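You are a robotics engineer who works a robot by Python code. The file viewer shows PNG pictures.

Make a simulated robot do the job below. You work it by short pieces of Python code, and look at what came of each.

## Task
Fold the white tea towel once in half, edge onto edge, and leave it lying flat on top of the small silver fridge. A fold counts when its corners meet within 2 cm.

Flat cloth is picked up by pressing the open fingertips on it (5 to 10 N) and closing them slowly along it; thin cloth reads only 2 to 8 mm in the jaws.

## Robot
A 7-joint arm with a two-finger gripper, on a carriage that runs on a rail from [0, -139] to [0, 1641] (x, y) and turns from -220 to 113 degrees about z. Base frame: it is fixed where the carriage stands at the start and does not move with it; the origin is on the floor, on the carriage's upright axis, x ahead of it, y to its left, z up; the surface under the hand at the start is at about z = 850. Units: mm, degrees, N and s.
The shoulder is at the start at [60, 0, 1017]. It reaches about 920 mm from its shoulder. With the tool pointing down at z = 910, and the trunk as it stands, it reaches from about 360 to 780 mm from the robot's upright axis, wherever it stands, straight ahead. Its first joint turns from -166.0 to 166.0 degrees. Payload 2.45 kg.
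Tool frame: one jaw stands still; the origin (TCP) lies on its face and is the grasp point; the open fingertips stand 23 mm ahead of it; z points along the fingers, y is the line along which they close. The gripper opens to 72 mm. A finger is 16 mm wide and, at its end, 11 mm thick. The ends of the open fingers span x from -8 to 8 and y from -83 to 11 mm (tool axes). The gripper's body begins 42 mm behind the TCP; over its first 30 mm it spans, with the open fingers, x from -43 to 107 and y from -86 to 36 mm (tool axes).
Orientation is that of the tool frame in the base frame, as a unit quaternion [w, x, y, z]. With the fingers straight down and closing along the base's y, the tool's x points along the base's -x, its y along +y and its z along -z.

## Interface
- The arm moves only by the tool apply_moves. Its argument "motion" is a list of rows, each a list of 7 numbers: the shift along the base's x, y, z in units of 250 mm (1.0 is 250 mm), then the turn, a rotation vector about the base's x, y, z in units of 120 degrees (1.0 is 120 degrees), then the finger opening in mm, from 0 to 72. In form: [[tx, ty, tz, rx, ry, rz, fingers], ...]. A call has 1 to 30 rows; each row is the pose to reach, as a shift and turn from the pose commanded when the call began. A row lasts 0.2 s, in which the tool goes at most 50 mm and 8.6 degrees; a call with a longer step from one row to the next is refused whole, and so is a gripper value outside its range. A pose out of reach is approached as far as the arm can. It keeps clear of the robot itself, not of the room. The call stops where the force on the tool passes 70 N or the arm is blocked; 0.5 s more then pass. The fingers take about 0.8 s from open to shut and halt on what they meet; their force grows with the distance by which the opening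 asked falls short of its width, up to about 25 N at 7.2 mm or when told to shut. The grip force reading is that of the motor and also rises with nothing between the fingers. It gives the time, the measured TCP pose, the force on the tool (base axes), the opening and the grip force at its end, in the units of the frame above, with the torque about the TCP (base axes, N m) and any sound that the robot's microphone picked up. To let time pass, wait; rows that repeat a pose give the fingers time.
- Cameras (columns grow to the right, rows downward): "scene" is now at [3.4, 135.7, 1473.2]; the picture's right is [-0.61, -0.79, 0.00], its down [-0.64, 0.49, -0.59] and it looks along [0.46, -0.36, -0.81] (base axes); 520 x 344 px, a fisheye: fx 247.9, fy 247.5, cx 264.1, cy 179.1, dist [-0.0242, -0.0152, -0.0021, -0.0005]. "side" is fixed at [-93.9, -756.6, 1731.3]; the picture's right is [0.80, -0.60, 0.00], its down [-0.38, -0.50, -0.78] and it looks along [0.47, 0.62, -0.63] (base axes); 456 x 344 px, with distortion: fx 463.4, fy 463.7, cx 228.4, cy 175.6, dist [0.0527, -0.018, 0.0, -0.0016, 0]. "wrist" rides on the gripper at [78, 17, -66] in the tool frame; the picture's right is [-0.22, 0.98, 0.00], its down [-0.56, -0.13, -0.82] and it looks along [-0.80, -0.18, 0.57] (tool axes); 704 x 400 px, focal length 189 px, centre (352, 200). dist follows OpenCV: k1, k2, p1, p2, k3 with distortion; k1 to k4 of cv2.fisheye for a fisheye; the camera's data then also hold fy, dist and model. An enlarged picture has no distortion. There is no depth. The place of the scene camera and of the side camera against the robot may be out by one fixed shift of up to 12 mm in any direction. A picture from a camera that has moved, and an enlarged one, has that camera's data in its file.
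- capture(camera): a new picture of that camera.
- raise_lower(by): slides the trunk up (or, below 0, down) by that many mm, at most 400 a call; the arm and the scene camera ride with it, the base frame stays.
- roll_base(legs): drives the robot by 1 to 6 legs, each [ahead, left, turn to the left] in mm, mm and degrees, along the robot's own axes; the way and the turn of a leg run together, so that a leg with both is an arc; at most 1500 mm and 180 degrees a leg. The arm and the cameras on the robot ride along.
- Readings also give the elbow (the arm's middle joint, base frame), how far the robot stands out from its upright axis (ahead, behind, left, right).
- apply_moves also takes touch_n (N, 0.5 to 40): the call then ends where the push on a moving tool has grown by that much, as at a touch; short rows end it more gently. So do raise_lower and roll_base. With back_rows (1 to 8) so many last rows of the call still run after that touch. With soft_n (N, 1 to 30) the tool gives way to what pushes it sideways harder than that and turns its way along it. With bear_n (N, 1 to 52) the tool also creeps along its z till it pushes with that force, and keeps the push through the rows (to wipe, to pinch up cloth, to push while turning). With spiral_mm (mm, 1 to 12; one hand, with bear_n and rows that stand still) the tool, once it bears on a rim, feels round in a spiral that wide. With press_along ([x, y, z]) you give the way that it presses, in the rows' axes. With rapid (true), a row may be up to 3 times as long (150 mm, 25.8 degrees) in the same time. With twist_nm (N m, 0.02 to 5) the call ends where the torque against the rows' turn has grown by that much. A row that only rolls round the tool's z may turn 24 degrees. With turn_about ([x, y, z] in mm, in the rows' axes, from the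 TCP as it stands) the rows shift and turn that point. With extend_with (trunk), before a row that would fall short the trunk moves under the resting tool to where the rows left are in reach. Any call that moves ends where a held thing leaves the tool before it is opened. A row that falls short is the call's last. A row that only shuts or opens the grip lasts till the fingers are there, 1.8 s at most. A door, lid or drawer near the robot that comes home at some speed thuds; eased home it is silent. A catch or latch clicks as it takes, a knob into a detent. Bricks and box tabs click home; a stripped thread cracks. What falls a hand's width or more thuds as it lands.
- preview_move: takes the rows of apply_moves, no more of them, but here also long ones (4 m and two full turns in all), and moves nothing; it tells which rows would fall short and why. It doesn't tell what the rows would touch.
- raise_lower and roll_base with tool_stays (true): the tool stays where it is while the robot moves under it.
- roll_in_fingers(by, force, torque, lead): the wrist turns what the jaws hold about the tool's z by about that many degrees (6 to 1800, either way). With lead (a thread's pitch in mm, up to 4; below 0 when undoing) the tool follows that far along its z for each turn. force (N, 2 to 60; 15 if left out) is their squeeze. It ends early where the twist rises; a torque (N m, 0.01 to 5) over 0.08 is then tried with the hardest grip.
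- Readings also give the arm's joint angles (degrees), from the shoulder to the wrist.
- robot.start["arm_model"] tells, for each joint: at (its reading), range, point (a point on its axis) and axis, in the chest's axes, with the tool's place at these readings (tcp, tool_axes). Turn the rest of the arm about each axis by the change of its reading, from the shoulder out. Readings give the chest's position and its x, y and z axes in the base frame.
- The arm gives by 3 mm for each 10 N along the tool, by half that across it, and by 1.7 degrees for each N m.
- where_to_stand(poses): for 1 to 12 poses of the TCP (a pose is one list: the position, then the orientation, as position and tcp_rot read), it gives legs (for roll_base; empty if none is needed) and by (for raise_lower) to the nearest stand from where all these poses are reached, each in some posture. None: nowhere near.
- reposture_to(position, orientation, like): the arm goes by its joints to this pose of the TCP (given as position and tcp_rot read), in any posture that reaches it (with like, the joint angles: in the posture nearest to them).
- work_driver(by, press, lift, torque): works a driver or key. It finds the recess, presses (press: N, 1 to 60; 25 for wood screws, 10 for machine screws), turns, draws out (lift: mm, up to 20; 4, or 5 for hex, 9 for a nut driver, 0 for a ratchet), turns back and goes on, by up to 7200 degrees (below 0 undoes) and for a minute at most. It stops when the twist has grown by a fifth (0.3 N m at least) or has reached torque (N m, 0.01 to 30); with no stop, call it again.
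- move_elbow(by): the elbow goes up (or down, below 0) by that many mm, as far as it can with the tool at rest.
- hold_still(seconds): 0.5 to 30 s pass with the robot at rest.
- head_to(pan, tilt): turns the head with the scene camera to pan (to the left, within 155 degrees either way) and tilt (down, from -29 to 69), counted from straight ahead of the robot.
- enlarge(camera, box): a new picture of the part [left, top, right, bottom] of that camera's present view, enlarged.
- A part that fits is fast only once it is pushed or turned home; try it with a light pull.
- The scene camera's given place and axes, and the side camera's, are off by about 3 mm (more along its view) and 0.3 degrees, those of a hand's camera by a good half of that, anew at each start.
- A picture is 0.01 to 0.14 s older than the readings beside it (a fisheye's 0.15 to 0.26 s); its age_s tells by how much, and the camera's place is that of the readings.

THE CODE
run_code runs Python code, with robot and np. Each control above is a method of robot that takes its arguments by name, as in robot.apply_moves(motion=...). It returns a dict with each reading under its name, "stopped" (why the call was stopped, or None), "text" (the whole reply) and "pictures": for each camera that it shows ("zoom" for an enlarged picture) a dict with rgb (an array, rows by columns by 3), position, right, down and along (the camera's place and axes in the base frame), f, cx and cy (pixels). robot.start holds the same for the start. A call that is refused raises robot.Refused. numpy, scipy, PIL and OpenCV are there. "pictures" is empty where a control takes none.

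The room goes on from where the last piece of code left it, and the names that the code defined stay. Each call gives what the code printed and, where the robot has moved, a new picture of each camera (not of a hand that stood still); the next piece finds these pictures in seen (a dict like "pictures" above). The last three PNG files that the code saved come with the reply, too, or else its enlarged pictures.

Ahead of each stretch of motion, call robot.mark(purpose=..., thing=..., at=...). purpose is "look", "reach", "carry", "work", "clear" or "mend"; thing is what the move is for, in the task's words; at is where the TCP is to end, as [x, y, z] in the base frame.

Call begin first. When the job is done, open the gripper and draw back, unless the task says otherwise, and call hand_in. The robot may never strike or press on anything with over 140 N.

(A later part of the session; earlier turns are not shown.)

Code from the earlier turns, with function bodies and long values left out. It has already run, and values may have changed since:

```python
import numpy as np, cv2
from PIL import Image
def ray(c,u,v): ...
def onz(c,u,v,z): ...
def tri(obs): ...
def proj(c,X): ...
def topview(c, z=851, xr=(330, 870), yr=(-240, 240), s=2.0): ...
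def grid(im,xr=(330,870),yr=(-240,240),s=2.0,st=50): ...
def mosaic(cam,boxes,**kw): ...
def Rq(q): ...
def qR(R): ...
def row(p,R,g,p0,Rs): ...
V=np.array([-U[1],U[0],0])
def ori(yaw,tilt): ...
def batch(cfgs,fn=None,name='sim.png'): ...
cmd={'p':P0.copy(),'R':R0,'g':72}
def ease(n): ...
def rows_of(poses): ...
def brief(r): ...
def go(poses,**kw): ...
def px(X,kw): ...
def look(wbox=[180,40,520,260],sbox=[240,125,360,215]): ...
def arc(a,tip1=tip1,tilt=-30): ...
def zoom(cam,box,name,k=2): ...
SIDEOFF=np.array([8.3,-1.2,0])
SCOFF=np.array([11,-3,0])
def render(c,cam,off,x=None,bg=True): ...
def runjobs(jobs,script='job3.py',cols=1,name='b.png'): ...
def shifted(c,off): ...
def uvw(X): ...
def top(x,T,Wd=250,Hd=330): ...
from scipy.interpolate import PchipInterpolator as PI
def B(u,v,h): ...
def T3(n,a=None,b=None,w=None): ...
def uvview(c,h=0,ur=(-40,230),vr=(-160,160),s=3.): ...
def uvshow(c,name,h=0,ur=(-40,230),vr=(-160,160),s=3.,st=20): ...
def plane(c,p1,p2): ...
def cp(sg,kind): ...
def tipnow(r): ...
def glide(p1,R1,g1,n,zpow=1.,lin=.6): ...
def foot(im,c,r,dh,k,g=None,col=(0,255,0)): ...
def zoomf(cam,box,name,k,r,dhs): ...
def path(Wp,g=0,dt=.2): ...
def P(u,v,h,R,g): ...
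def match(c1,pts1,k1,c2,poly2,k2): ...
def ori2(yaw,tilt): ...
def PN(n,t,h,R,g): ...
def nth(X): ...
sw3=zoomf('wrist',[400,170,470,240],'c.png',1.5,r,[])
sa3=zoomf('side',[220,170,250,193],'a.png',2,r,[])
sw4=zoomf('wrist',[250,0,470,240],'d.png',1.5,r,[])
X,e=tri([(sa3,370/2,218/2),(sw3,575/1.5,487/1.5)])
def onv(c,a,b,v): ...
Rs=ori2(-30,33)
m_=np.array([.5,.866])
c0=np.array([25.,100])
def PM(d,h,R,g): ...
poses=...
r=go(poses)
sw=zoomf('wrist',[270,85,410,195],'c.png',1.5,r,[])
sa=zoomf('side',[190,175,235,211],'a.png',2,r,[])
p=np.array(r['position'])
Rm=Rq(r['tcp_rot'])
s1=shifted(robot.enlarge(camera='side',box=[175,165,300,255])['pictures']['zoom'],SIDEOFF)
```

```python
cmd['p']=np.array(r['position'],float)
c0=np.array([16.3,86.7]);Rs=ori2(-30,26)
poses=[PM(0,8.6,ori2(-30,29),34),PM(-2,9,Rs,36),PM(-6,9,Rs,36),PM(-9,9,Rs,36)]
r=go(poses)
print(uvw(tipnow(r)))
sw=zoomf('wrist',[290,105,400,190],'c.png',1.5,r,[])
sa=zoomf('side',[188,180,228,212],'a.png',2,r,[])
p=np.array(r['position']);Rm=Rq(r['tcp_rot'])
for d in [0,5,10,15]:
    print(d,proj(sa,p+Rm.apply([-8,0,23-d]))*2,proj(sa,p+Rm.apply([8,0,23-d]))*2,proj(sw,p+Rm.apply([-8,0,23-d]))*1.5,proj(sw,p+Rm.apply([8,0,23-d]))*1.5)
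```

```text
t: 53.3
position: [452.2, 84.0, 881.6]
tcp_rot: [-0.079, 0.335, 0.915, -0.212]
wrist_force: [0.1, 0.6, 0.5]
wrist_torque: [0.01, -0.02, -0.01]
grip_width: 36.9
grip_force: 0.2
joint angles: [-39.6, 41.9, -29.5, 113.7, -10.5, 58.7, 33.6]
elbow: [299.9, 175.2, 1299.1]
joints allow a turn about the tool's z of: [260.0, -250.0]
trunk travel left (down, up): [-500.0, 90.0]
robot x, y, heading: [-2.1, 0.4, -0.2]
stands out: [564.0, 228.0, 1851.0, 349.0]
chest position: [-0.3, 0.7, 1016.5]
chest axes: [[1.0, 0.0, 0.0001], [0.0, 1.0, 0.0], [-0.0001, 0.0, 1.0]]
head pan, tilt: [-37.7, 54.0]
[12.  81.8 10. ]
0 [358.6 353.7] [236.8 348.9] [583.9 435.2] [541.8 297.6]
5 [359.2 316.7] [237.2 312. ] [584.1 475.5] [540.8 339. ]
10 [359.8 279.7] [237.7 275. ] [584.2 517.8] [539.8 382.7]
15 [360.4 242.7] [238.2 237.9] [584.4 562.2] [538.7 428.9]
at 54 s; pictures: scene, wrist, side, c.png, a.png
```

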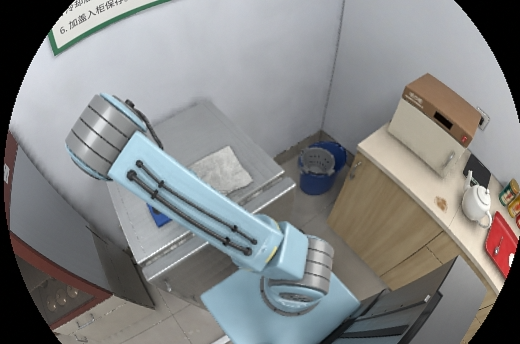

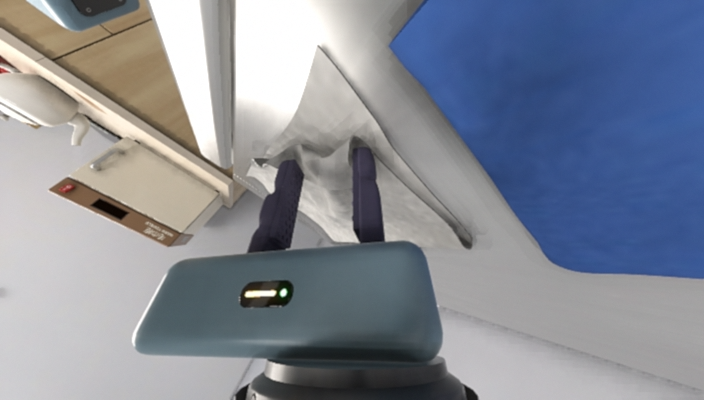

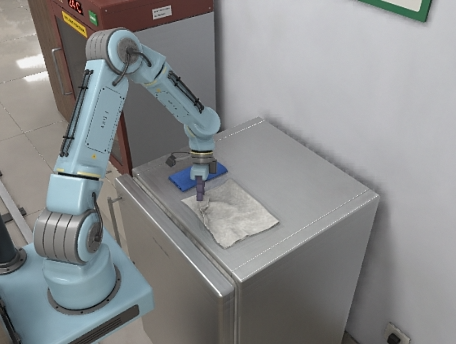

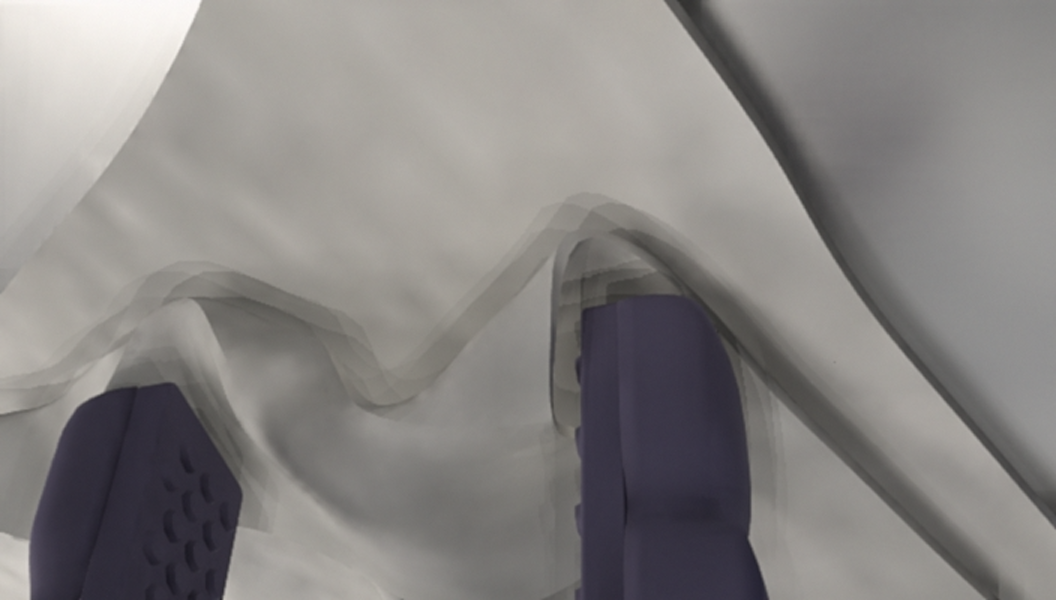

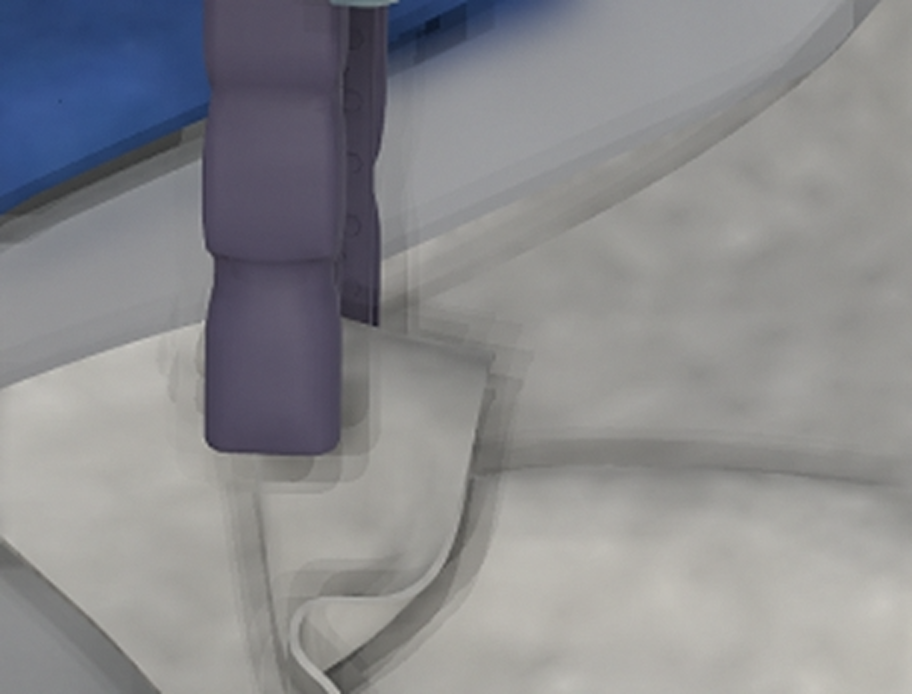

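```python
poses=[PM(d,8.6,Rs,g) for d,g in [(-9.5,31),(-10,25),(-11,19),(-12,13),(-13,7),(-13,0),(-13,0)]]
r=go(poses)
print(uvw(tipnow(r)))
sw=zoomf('wrist',[290,105,400,190],'c.png',1.5,r,[])
sa=zoomf('side',[185,180,235,220],'a.png',2,r,[])
```

```text
t: 55.8
position: [449.5, 78.8, 880.5]
tcp_rot: [-0.079, 0.337, 0.914, -0.213]
wrist_force: [-0.1, -0.6, -1.0]
mean force: [-0.34, -0.22, 0.17]
wrist_torque: [-0.01, -0.03, 0.0]
grip_width: 2.2
grip_force: 24.9
joint angles: [-39.5, 41.8, -29.6, 114.6, -10.3, 57.9, 33.6]
elbow: [299.0, 175.7, 1296.6]
joints allow a turn about the tool's z of: [260.0, -250.0]
trunk travel left (down, up): [-500.0, 90.0]
robot x, y, heading: [-2.1, 0.4, -0.2]
stands out: [561.0, 228.0, 1851.0, 349.0]
chest position: [-0.2, 0.7, 1016.5]
chest axes: [[1.0, 0.0, 0.0], [0.0, 1.0, 0.0], [0.0, 0.0, 1.0]]
head pan, tilt: [-37.7, 54.0]
[10.3 76.2  8.9]
at 56 s; pictures: scene, wrist, side, c.png, a.png
```

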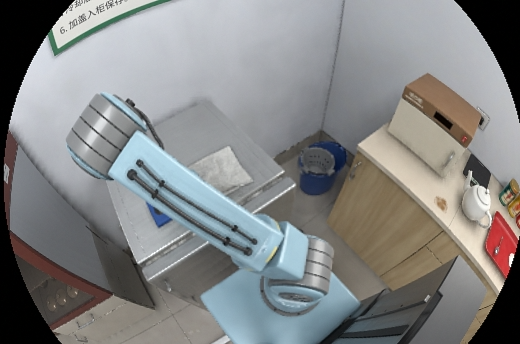

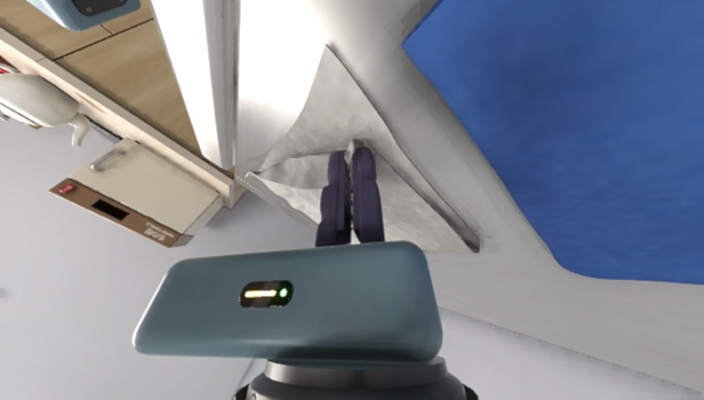

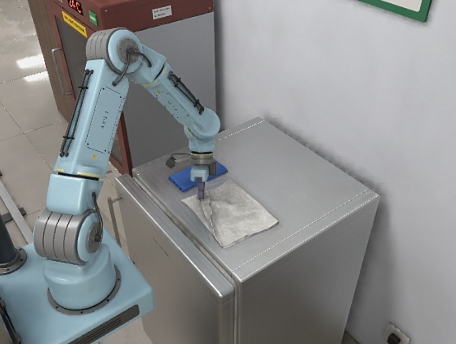

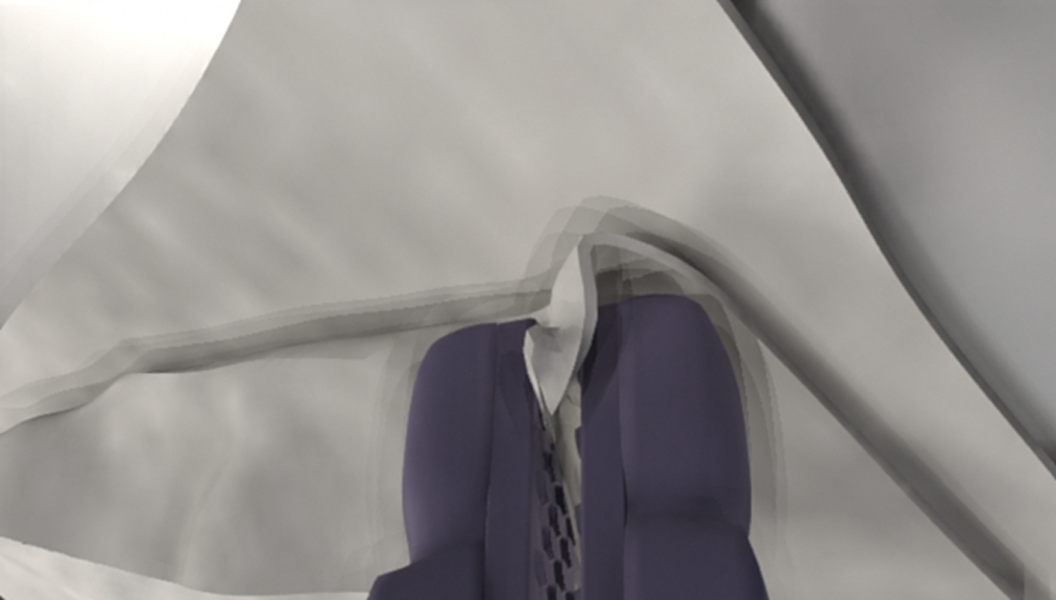

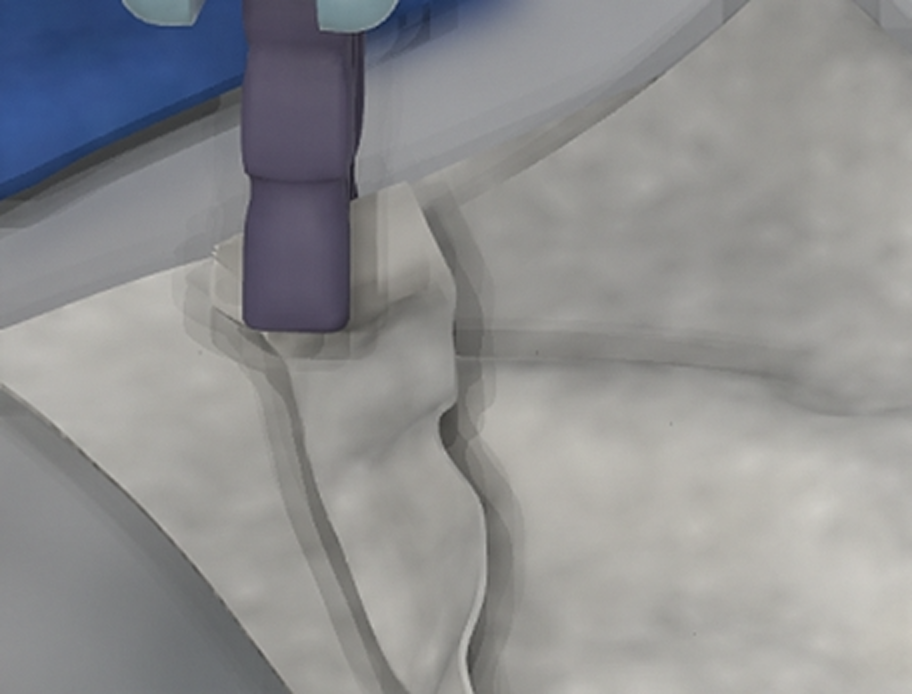

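```python
cmd['p']=np.array(r['position'],float)
def path2(Wp,g=0,dt=.2):
    Wp=np.array(Wp,float);f=PI(Wp[:,0],Wp[:,1:]);out=[]
    for t_ in np.arange(1,int(round(Wp[-1,0]/dt))+1)*dt:
        u,v,h,yw,tl=f(min(t_,Wp[-1,0]));out.append(P(u,v,h,ori2(yw,tl),g))
    return out
poses=path2([[0,10.3,76.2,8.9,-30,26],[.4,9,77,17,-38,22],[1.2,2,81,31,-69,11],[2.0,-7,85,31,-101,2],[2.8,-14,87,23,-133,-5],[3.4,-17,87,16,-148,-9]])
print(robot.preview_move(motion=rows_of(poses))['text'])
robot.mark(purpose='work',thing='left corner of the white tea towel',at=[float(v) for v in P(-20,86,7,ori2(-150,-10),0)[0]])
r=go(poses)
print(uvw(tipnow(r)))
sw=zoomf('wrist',[170,20,550,240],'c.png',1.5,r,[])
sa=zoomf('side',[170,170,250,235],'a.png',2,r,[])
s1=shifted(robot.enlarge(camera='side',box=[170,165,300,255])['pictures']['zoom'],SIDEOFF)
uvshow(s1,'v1.png',h=1,ur=(-70,210));
```

```text
every row is in reach
Traceback (most recent call last):
  File "code58", line 11, in <module>
    r=go(poses)
  File "code9", line 11, in go
    r=robot.apply_moves(motion=rows_of(poses),**kw)
Refused: row 5 steps farther than a row can; nothing moved
at 56 s; pictures: scene, wrist, side
```

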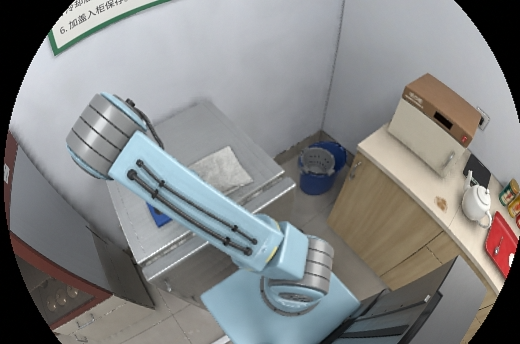

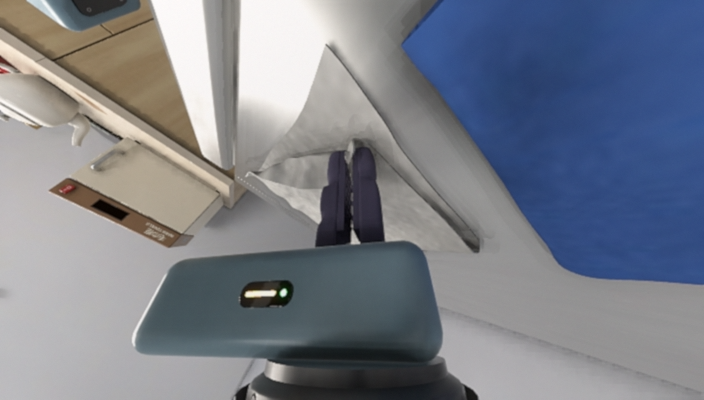

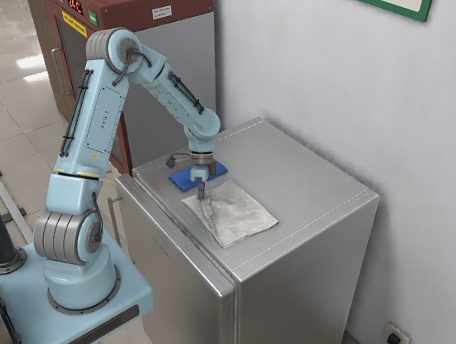

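```python
poses=path2([[0,10.3,76.2,8.9,-30,26],[.4,9,77,16,-37,22],[1.4,2,81,31,-70,11],[2.4,-7,85,31,-104,2],[3.2,-14,87,23,-132,-5],[3.8,-17,87,16,-148,-9]])
print(robot.preview_move(motion=rows_of(poses))['text'])
r=go(poses)
print(uvw(tipnow(r)))
sw=zoomf('wrist',[170,20,550,240],'c.png',1.5,r,[])
sa=zoomf('side',[170,170,250,235],'a.png',2,r,[])
s1=shifted(robot.enlarge(camera='side',box=[170,165,300,255])['pictures']['zoom'],SIDEOFF)
uvshow(s1,'v1.png',h=1,ur=(-70,210));
```

```text
every row is in reach
t: 60.0
position: [416.8, 91.3, 890.5]
tcp_rot: [0.078, 0.979, 0.188, 0.015]
wrist_force: [1.0, 0.4, 0.2]
wrist_torque: [0.05, -0.01, 0.05]
grip_width: 2.2
grip_force: 25.3
joint angles: [-63.5, 41.9, -58.4, 133.0, 44.6, 37.3, 113.0]
elbow: [217.0, 240.1, 1306.8]
joints allow a turn about the tool's z of: [150.0, -360.0]
trunk travel left (down, up): [-500.0, 90.0]
robot x, y, heading: [-2.1, 0.4, -0.2]
stands out: [518.0, 228.0, 1851.0, 349.0]
chest position: [-0.3, 0.6, 1016.5]
chest axes: [[1.0, 0.0, 0.0001], [0.0, 1.0, 0.0001], [-0.0001, -0.0001, 1.0]]
head pan, tilt: [-37.7, 54.0]
[-17.1  88.3  16.8]
at 60 s; pictures: scene, wrist, side, c.png, a.png, v1.png
```

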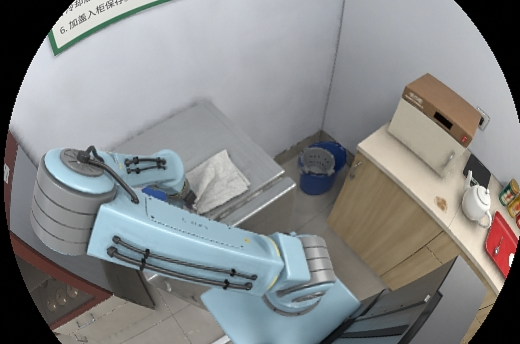

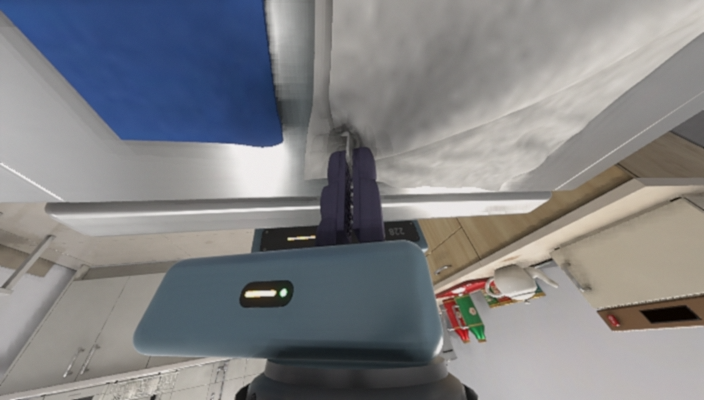

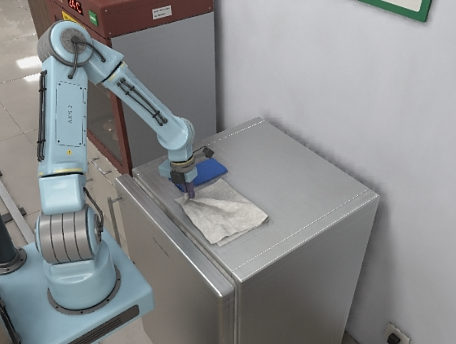

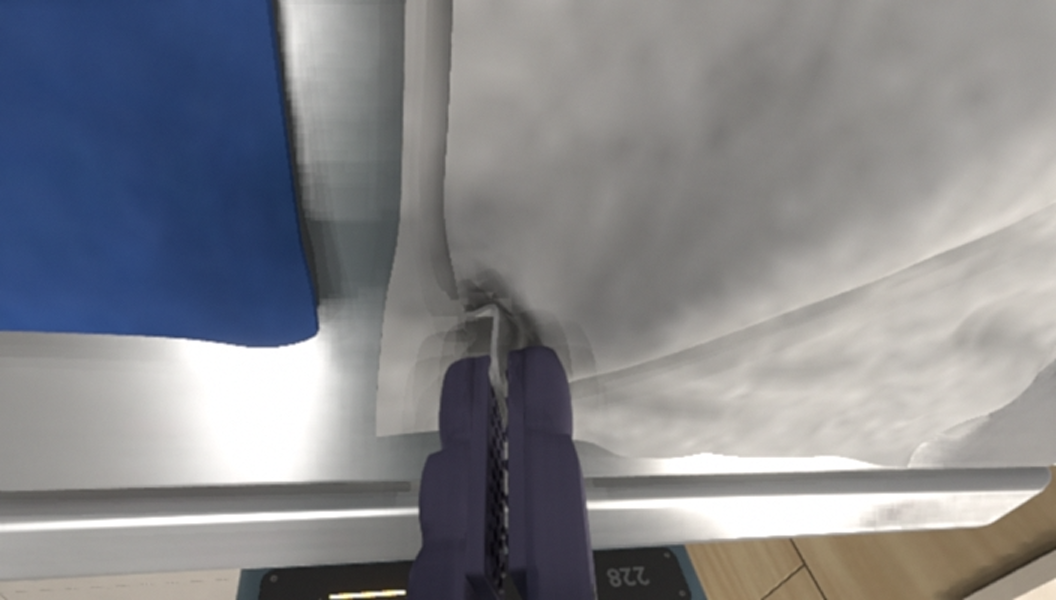

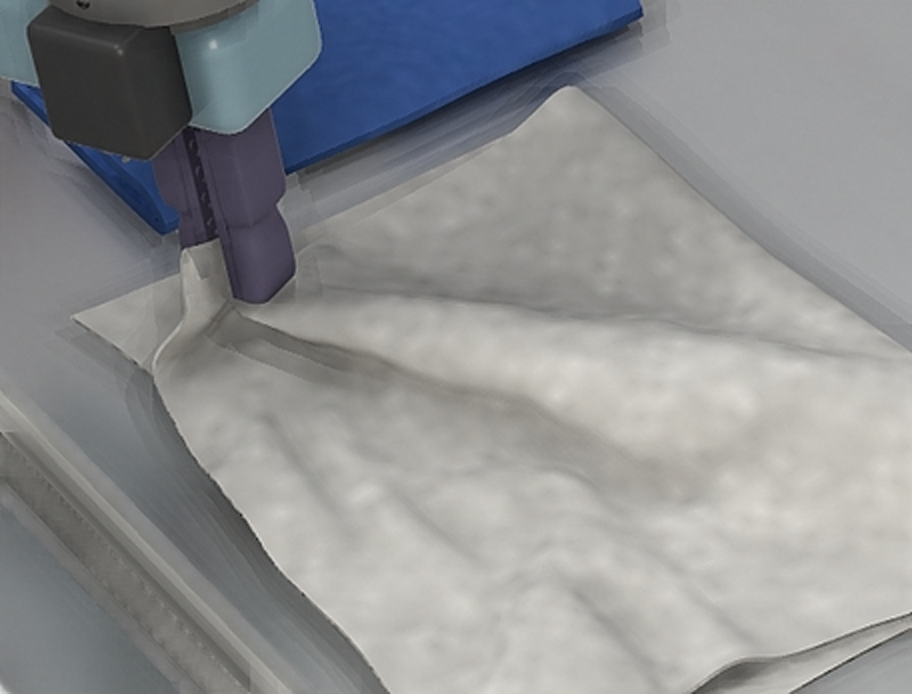

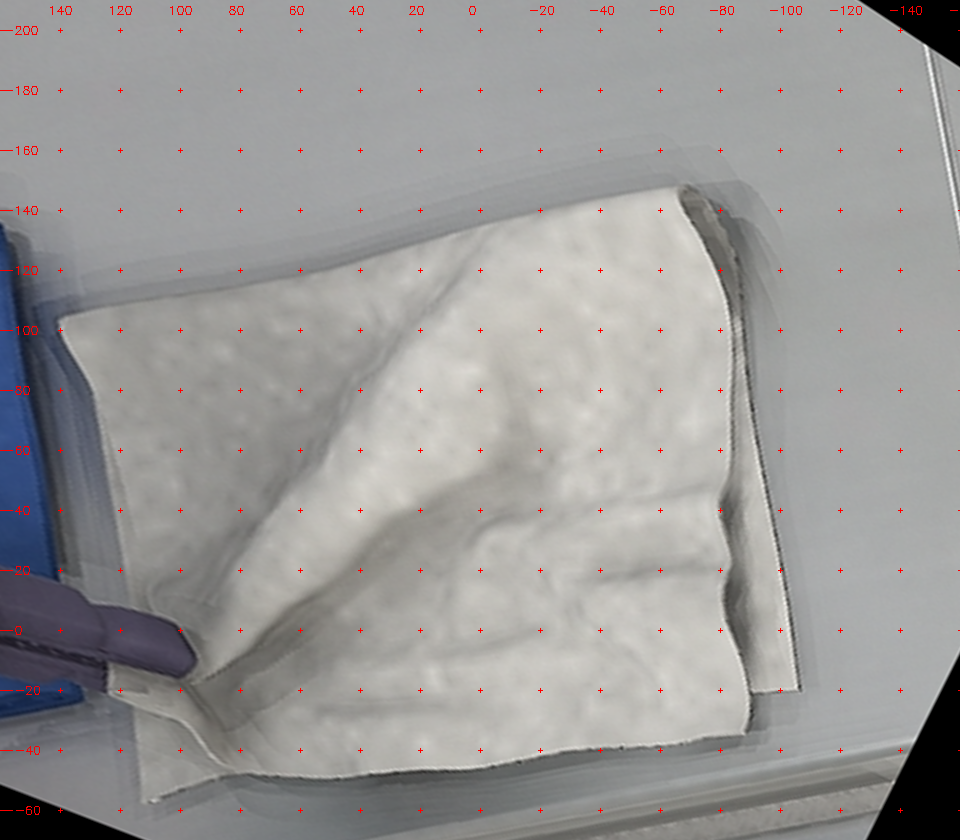

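```python
def xyshow(c,name,z=852,xr=(340,580),yr=(-150,160),s=3.2):
    im=grid(topview(c,z=z,xr=xr,yr=yr,s=s),xr=xr,yr=yr,s=s,st=20);Image.fromarray(im).save(name);return im
s2=shifted(robot.enlarge(camera='scene',box=[170,140,260,225])['pictures']['zoom'],SCOFF)
xyshow(s1,'v1.png');xyshow(s2,'v2.png');xyshow(seen['wrist'],'v3.png');
```

```text
at 60 s; pictures: v1.png, v2.png, v3.png
```

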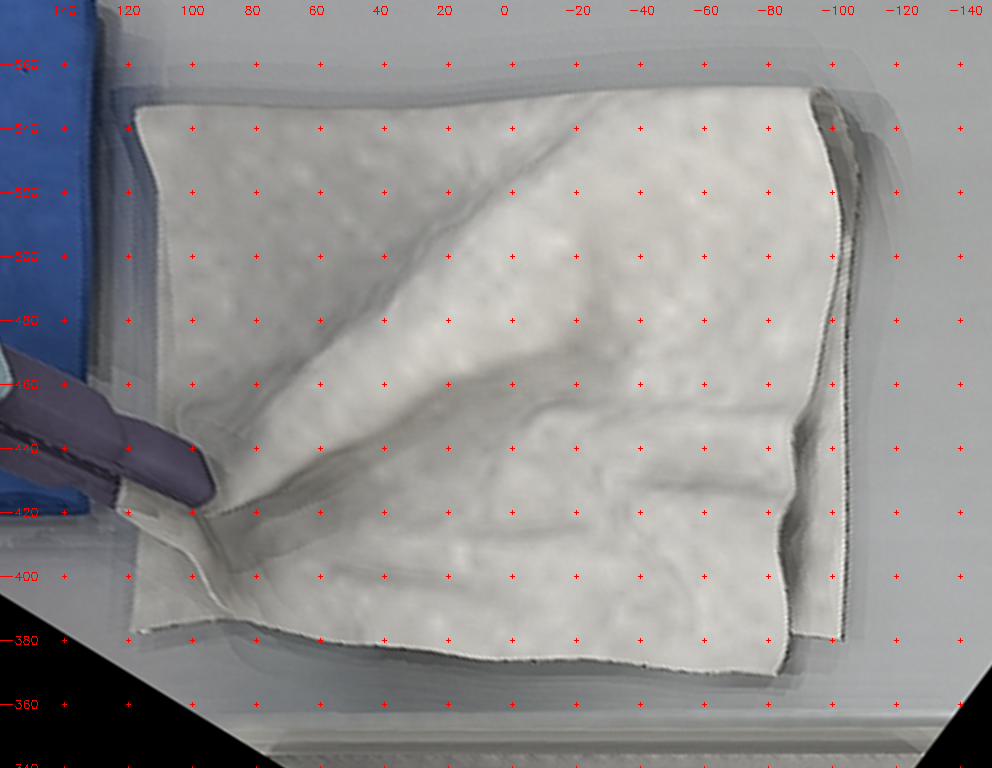

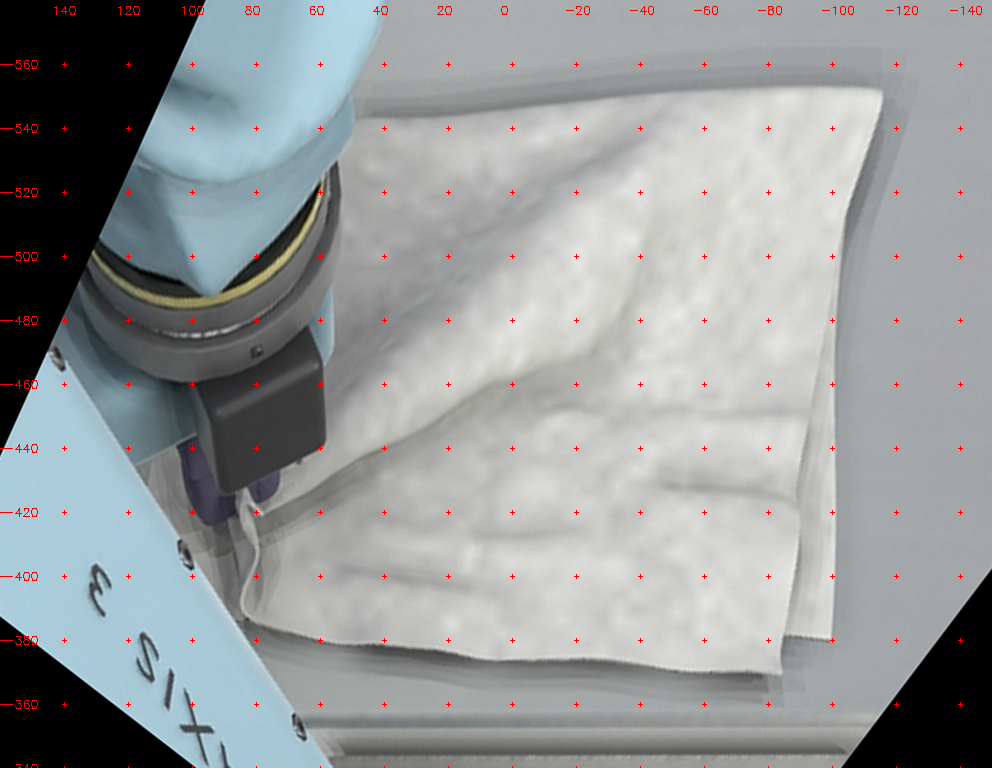

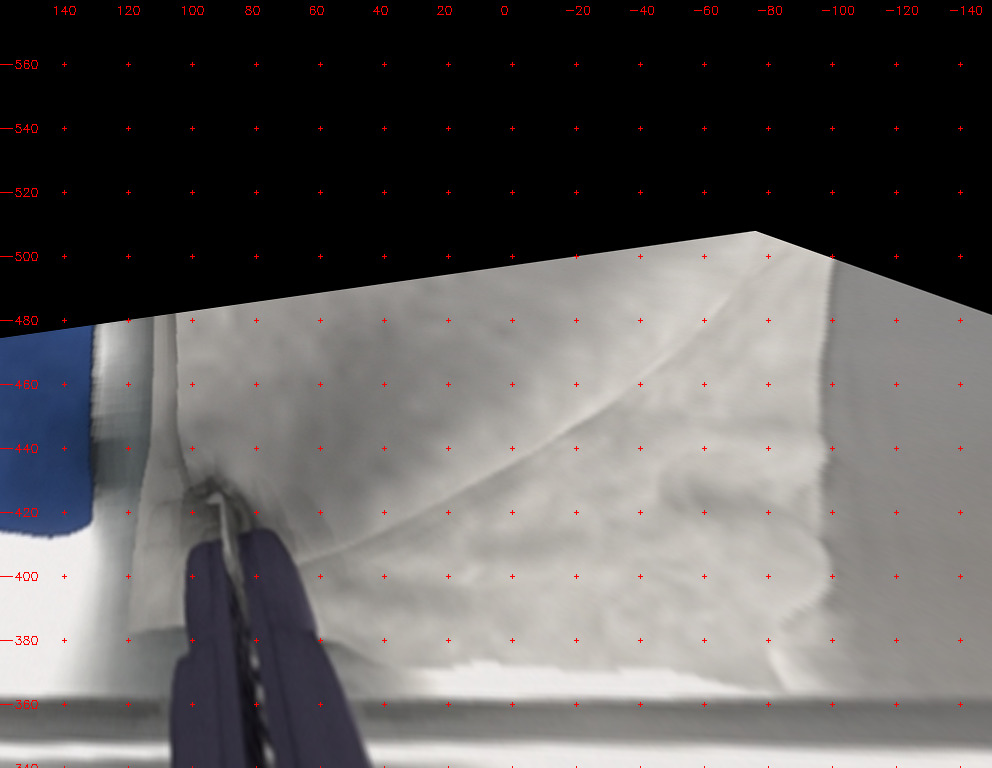

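```python
sa=zoomf('side',[170,183,210,213],'a.png',2,r,[])
sw=zoomf('wrist',[295,100,415,200],'c.png',1.5,r,[])
s3=zoomf('side',[205,205,275,255],'d.png',2,r,[])
```

```text
at 60 s; pictures: a.png, c.png, d.png
```

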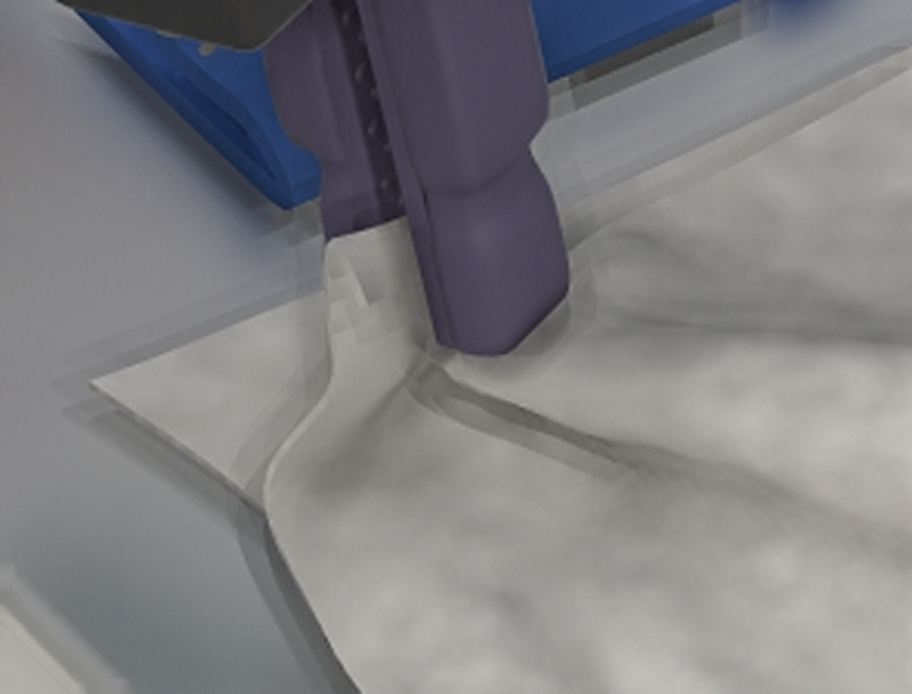

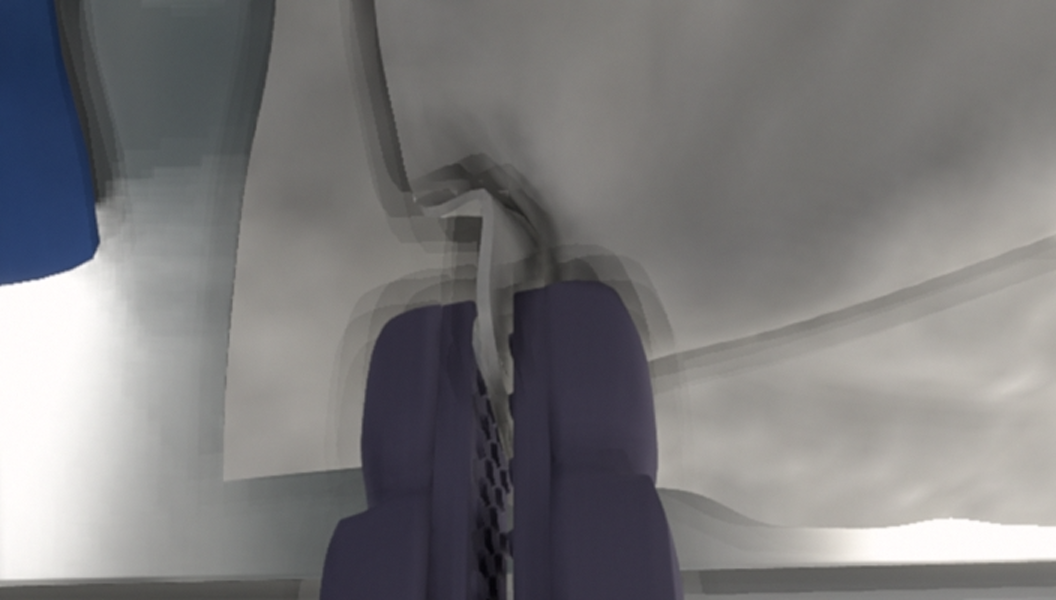

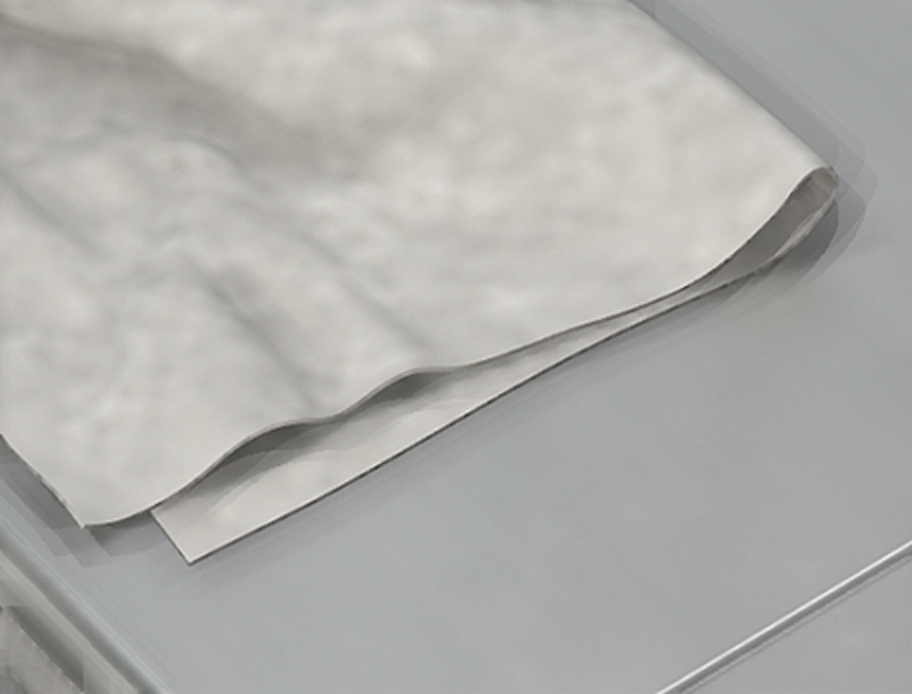

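```python
cmd['p']=np.array(r['position'],float)
poses=[P(-16,86,13,ori2(-146,-7),0),P(-15,83.5,9.5,ori2(-144,-4),0),P(-14.5,82.5,8,ori2(-142,-1),0)]
robot.mark(purpose='work',thing='left corner of the white tea towel',at=[float(v) for v in P(-44,101,6.5,ori2(-135,0),0)[0]])
poses+=[P(-14.5,82.5,7.5,ori2(-141,0),10),P(-15,83,7,ori2(-140,0),22),P(-21,87,6.5,ori2(-138,0),28),P(-29,92,6.5,ori2(-136,0),28),P(-37,97,6.5,ori2(-135,0),28),P(-44,101,7,ori2(-135,0),28)]
print(robot.preview_move(motion=rows_of(poses))['text'])
r=go(poses)
poses=[P(-47,102,20,ori2(-133,0),28),P(-44,96,45,ori2(-127,0),28),P(-38,78,68,ori2(-119,0),28),P(-30,50,82,ori2(-111,0),28),P(-22,18,88,ori2(-103,0),28),P(-16,-10,90,ori2(-95,0),28),P(-12,-28,90,ori2(-87,0),28),P(-11,-34,90,ori2(-82,0),28)]
robot.mark(purpose='clear',thing='left corner of the white tea towel',at=[float(v) for v in poses[-1][0]])
r=go(poses)
print(uvw(tipnow(r)))
s1=shifted(robot.enlarge(camera='side',box=[165,165,295,260])['pictures']['zoom'],SIDEOFF)
xyshow(s1,'v1.png');xyshow(seen['wrist'],'v3.png')
sa=zoomf('side',[165,165,285,258],'a.png',2,r,[])
```

```text
every row is in reach
t: 62.0
position: [393.7, 105.2, 880.0]
tcp_rot: [0.001, 0.955, 0.297, 0.002]
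wrist_force: [0.9, 0.7, 0.6]
wrist_torque: [0.0, 0.01, -0.02]
grip_width: 28.0
grip_force: 0.1
joint angles: [-55.0, 36.0, -47.0, 136.0, 48.9, 35.3, 96.5]
elbow: [231.2, 193.5, 1329.2]
joints allow a turn about the tool's z of: [160.0, -360.0]
trunk travel left (down, up): [-500.0, 90.0]
robot x, y, heading: [-2.1, 0.4, -0.2]
stands out: [497.0, 228.0, 1851.0, 349.0]
chest position: [-0.3, 0.9, 1016.5]
chest axes: [[1.0, 0.0, 0.0002], [0.0, 1.0, -0.0002], [-0.0002, 0.0002, 1.0]]
head pan, tilt: [-37.7, 54.0]
t: 64.1
position: [402.0, -33.0, 963.6]
tcp_rot: [-0.001, 0.72, 0.694, 0.0]
wrist_force: [-0.2, 0.2, 0.6]
wrist_torque: [0.04, -0.02, -0.01]
grip_width: 28.0
grip_force: 0.1
joint angles: [-33.1, 19.8, -45.9, 133.4, 14.5, 40.9, 49.5]
elbow: [209.3, 68.0, 1391.0]
joints allow a turn about the tool's z of: [240.0, -300.0]
trunk travel left (down, up): [-500.0, 90.0]
robot x, y, heading: [-2.1, 0.4, -0.2]
stands out: [467.0, 228.0, 1851.0, 349.0]
chest position: [-0.2, 0.9, 1016.5]
chest axes: [[1.0, 0.0, 0.0], [0.0, 1.0, -0.0002], [0.0, 0.0002, 1.0]]
head pan, tilt: [-37.7, 54.0]
[-11.2 -33.5  89.6]
at 64 s; pictures: scene, wrist, side, v1.png, v3.png, a.png
```

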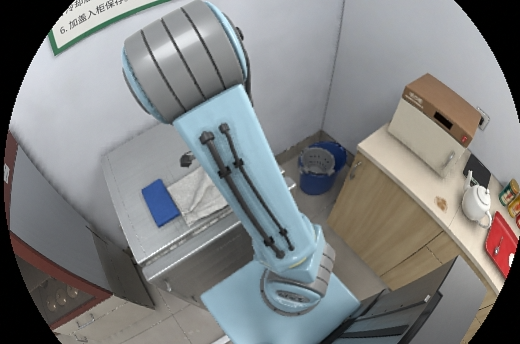

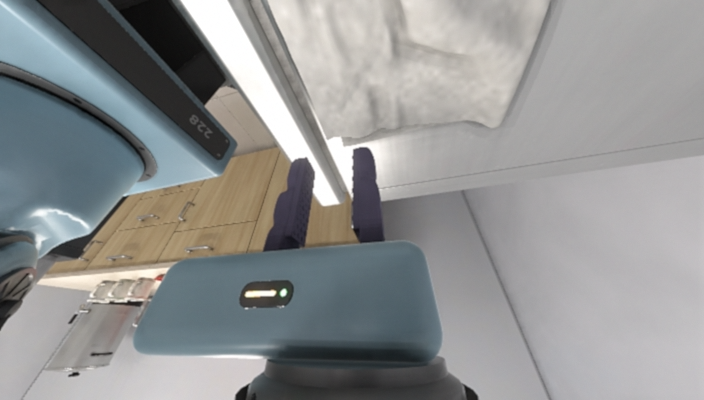

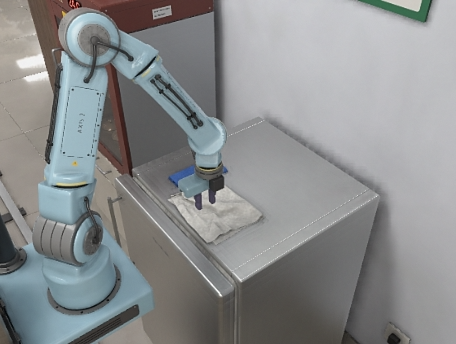

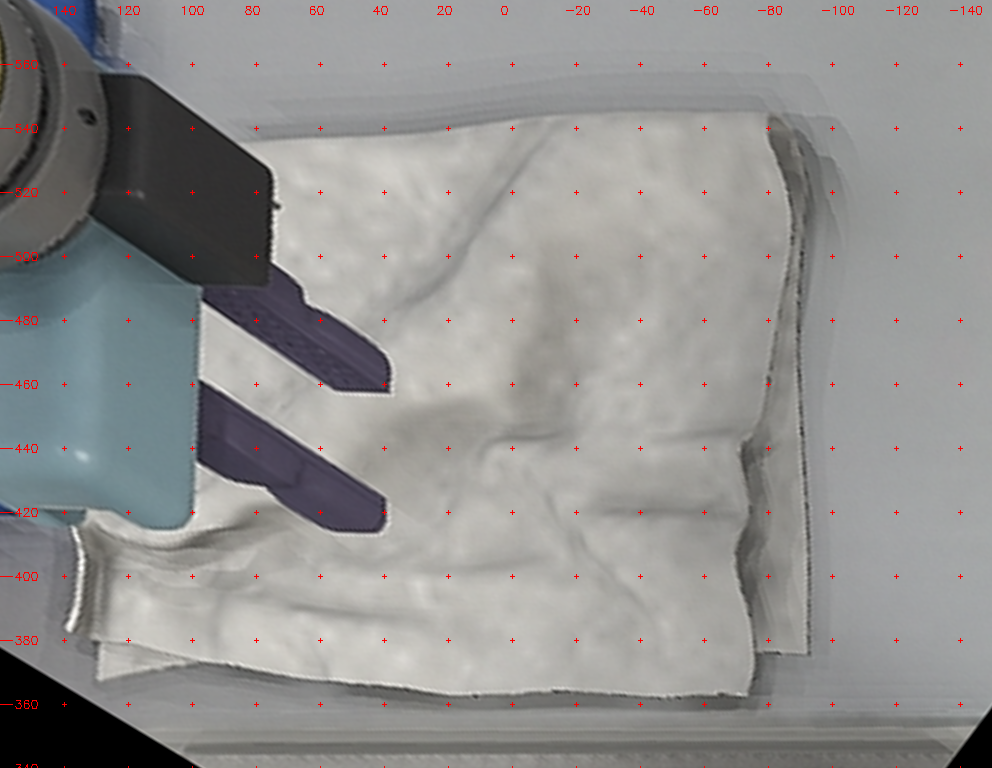

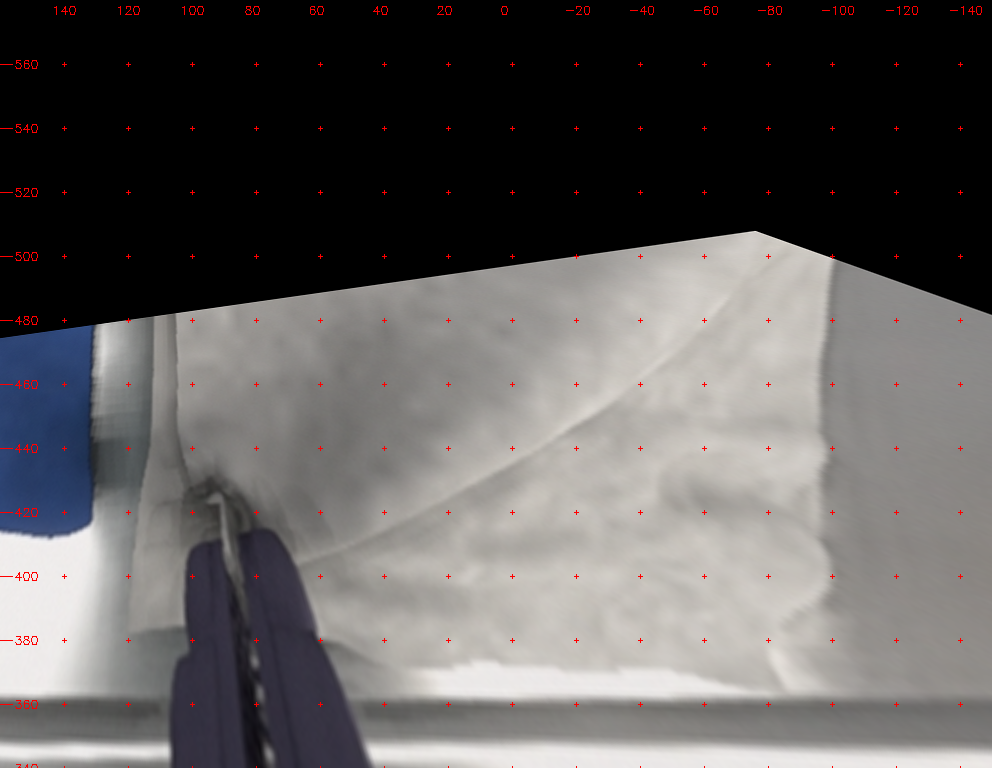

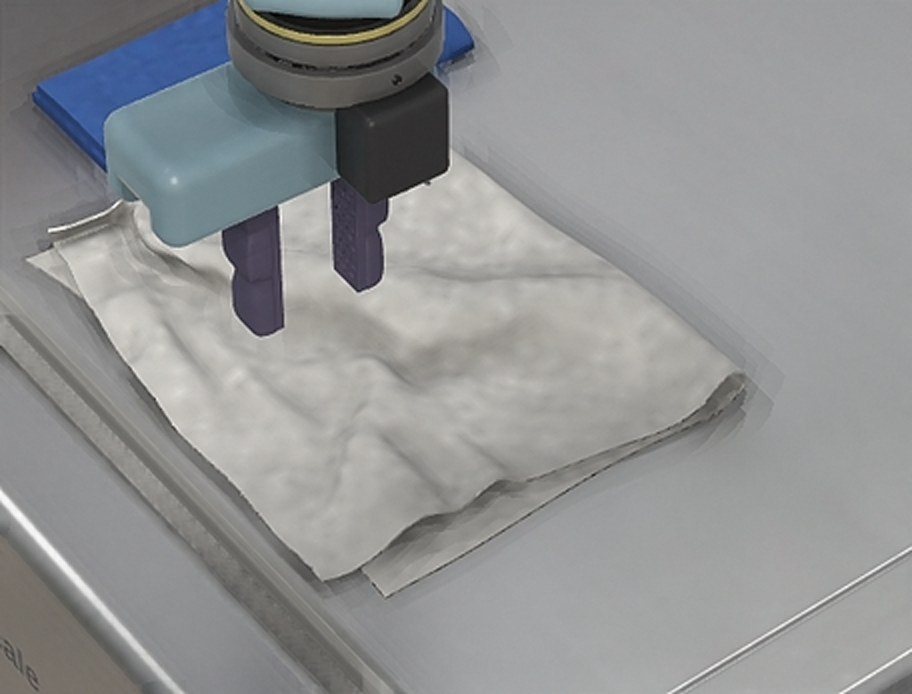

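```python
s2=shifted(robot.enlarge(camera='scene',box=[160,155,235,230])['pictures']['zoom'],SCOFF)
xyshow(s2,'v2.png');xyshow(seen['wrist'],'v3.png')
sa=zoomf('side',[162,180,202,210],'a.png',2,r,[])
```

```text
at 64 s; pictures: v2.png, v3.png, a.png
```

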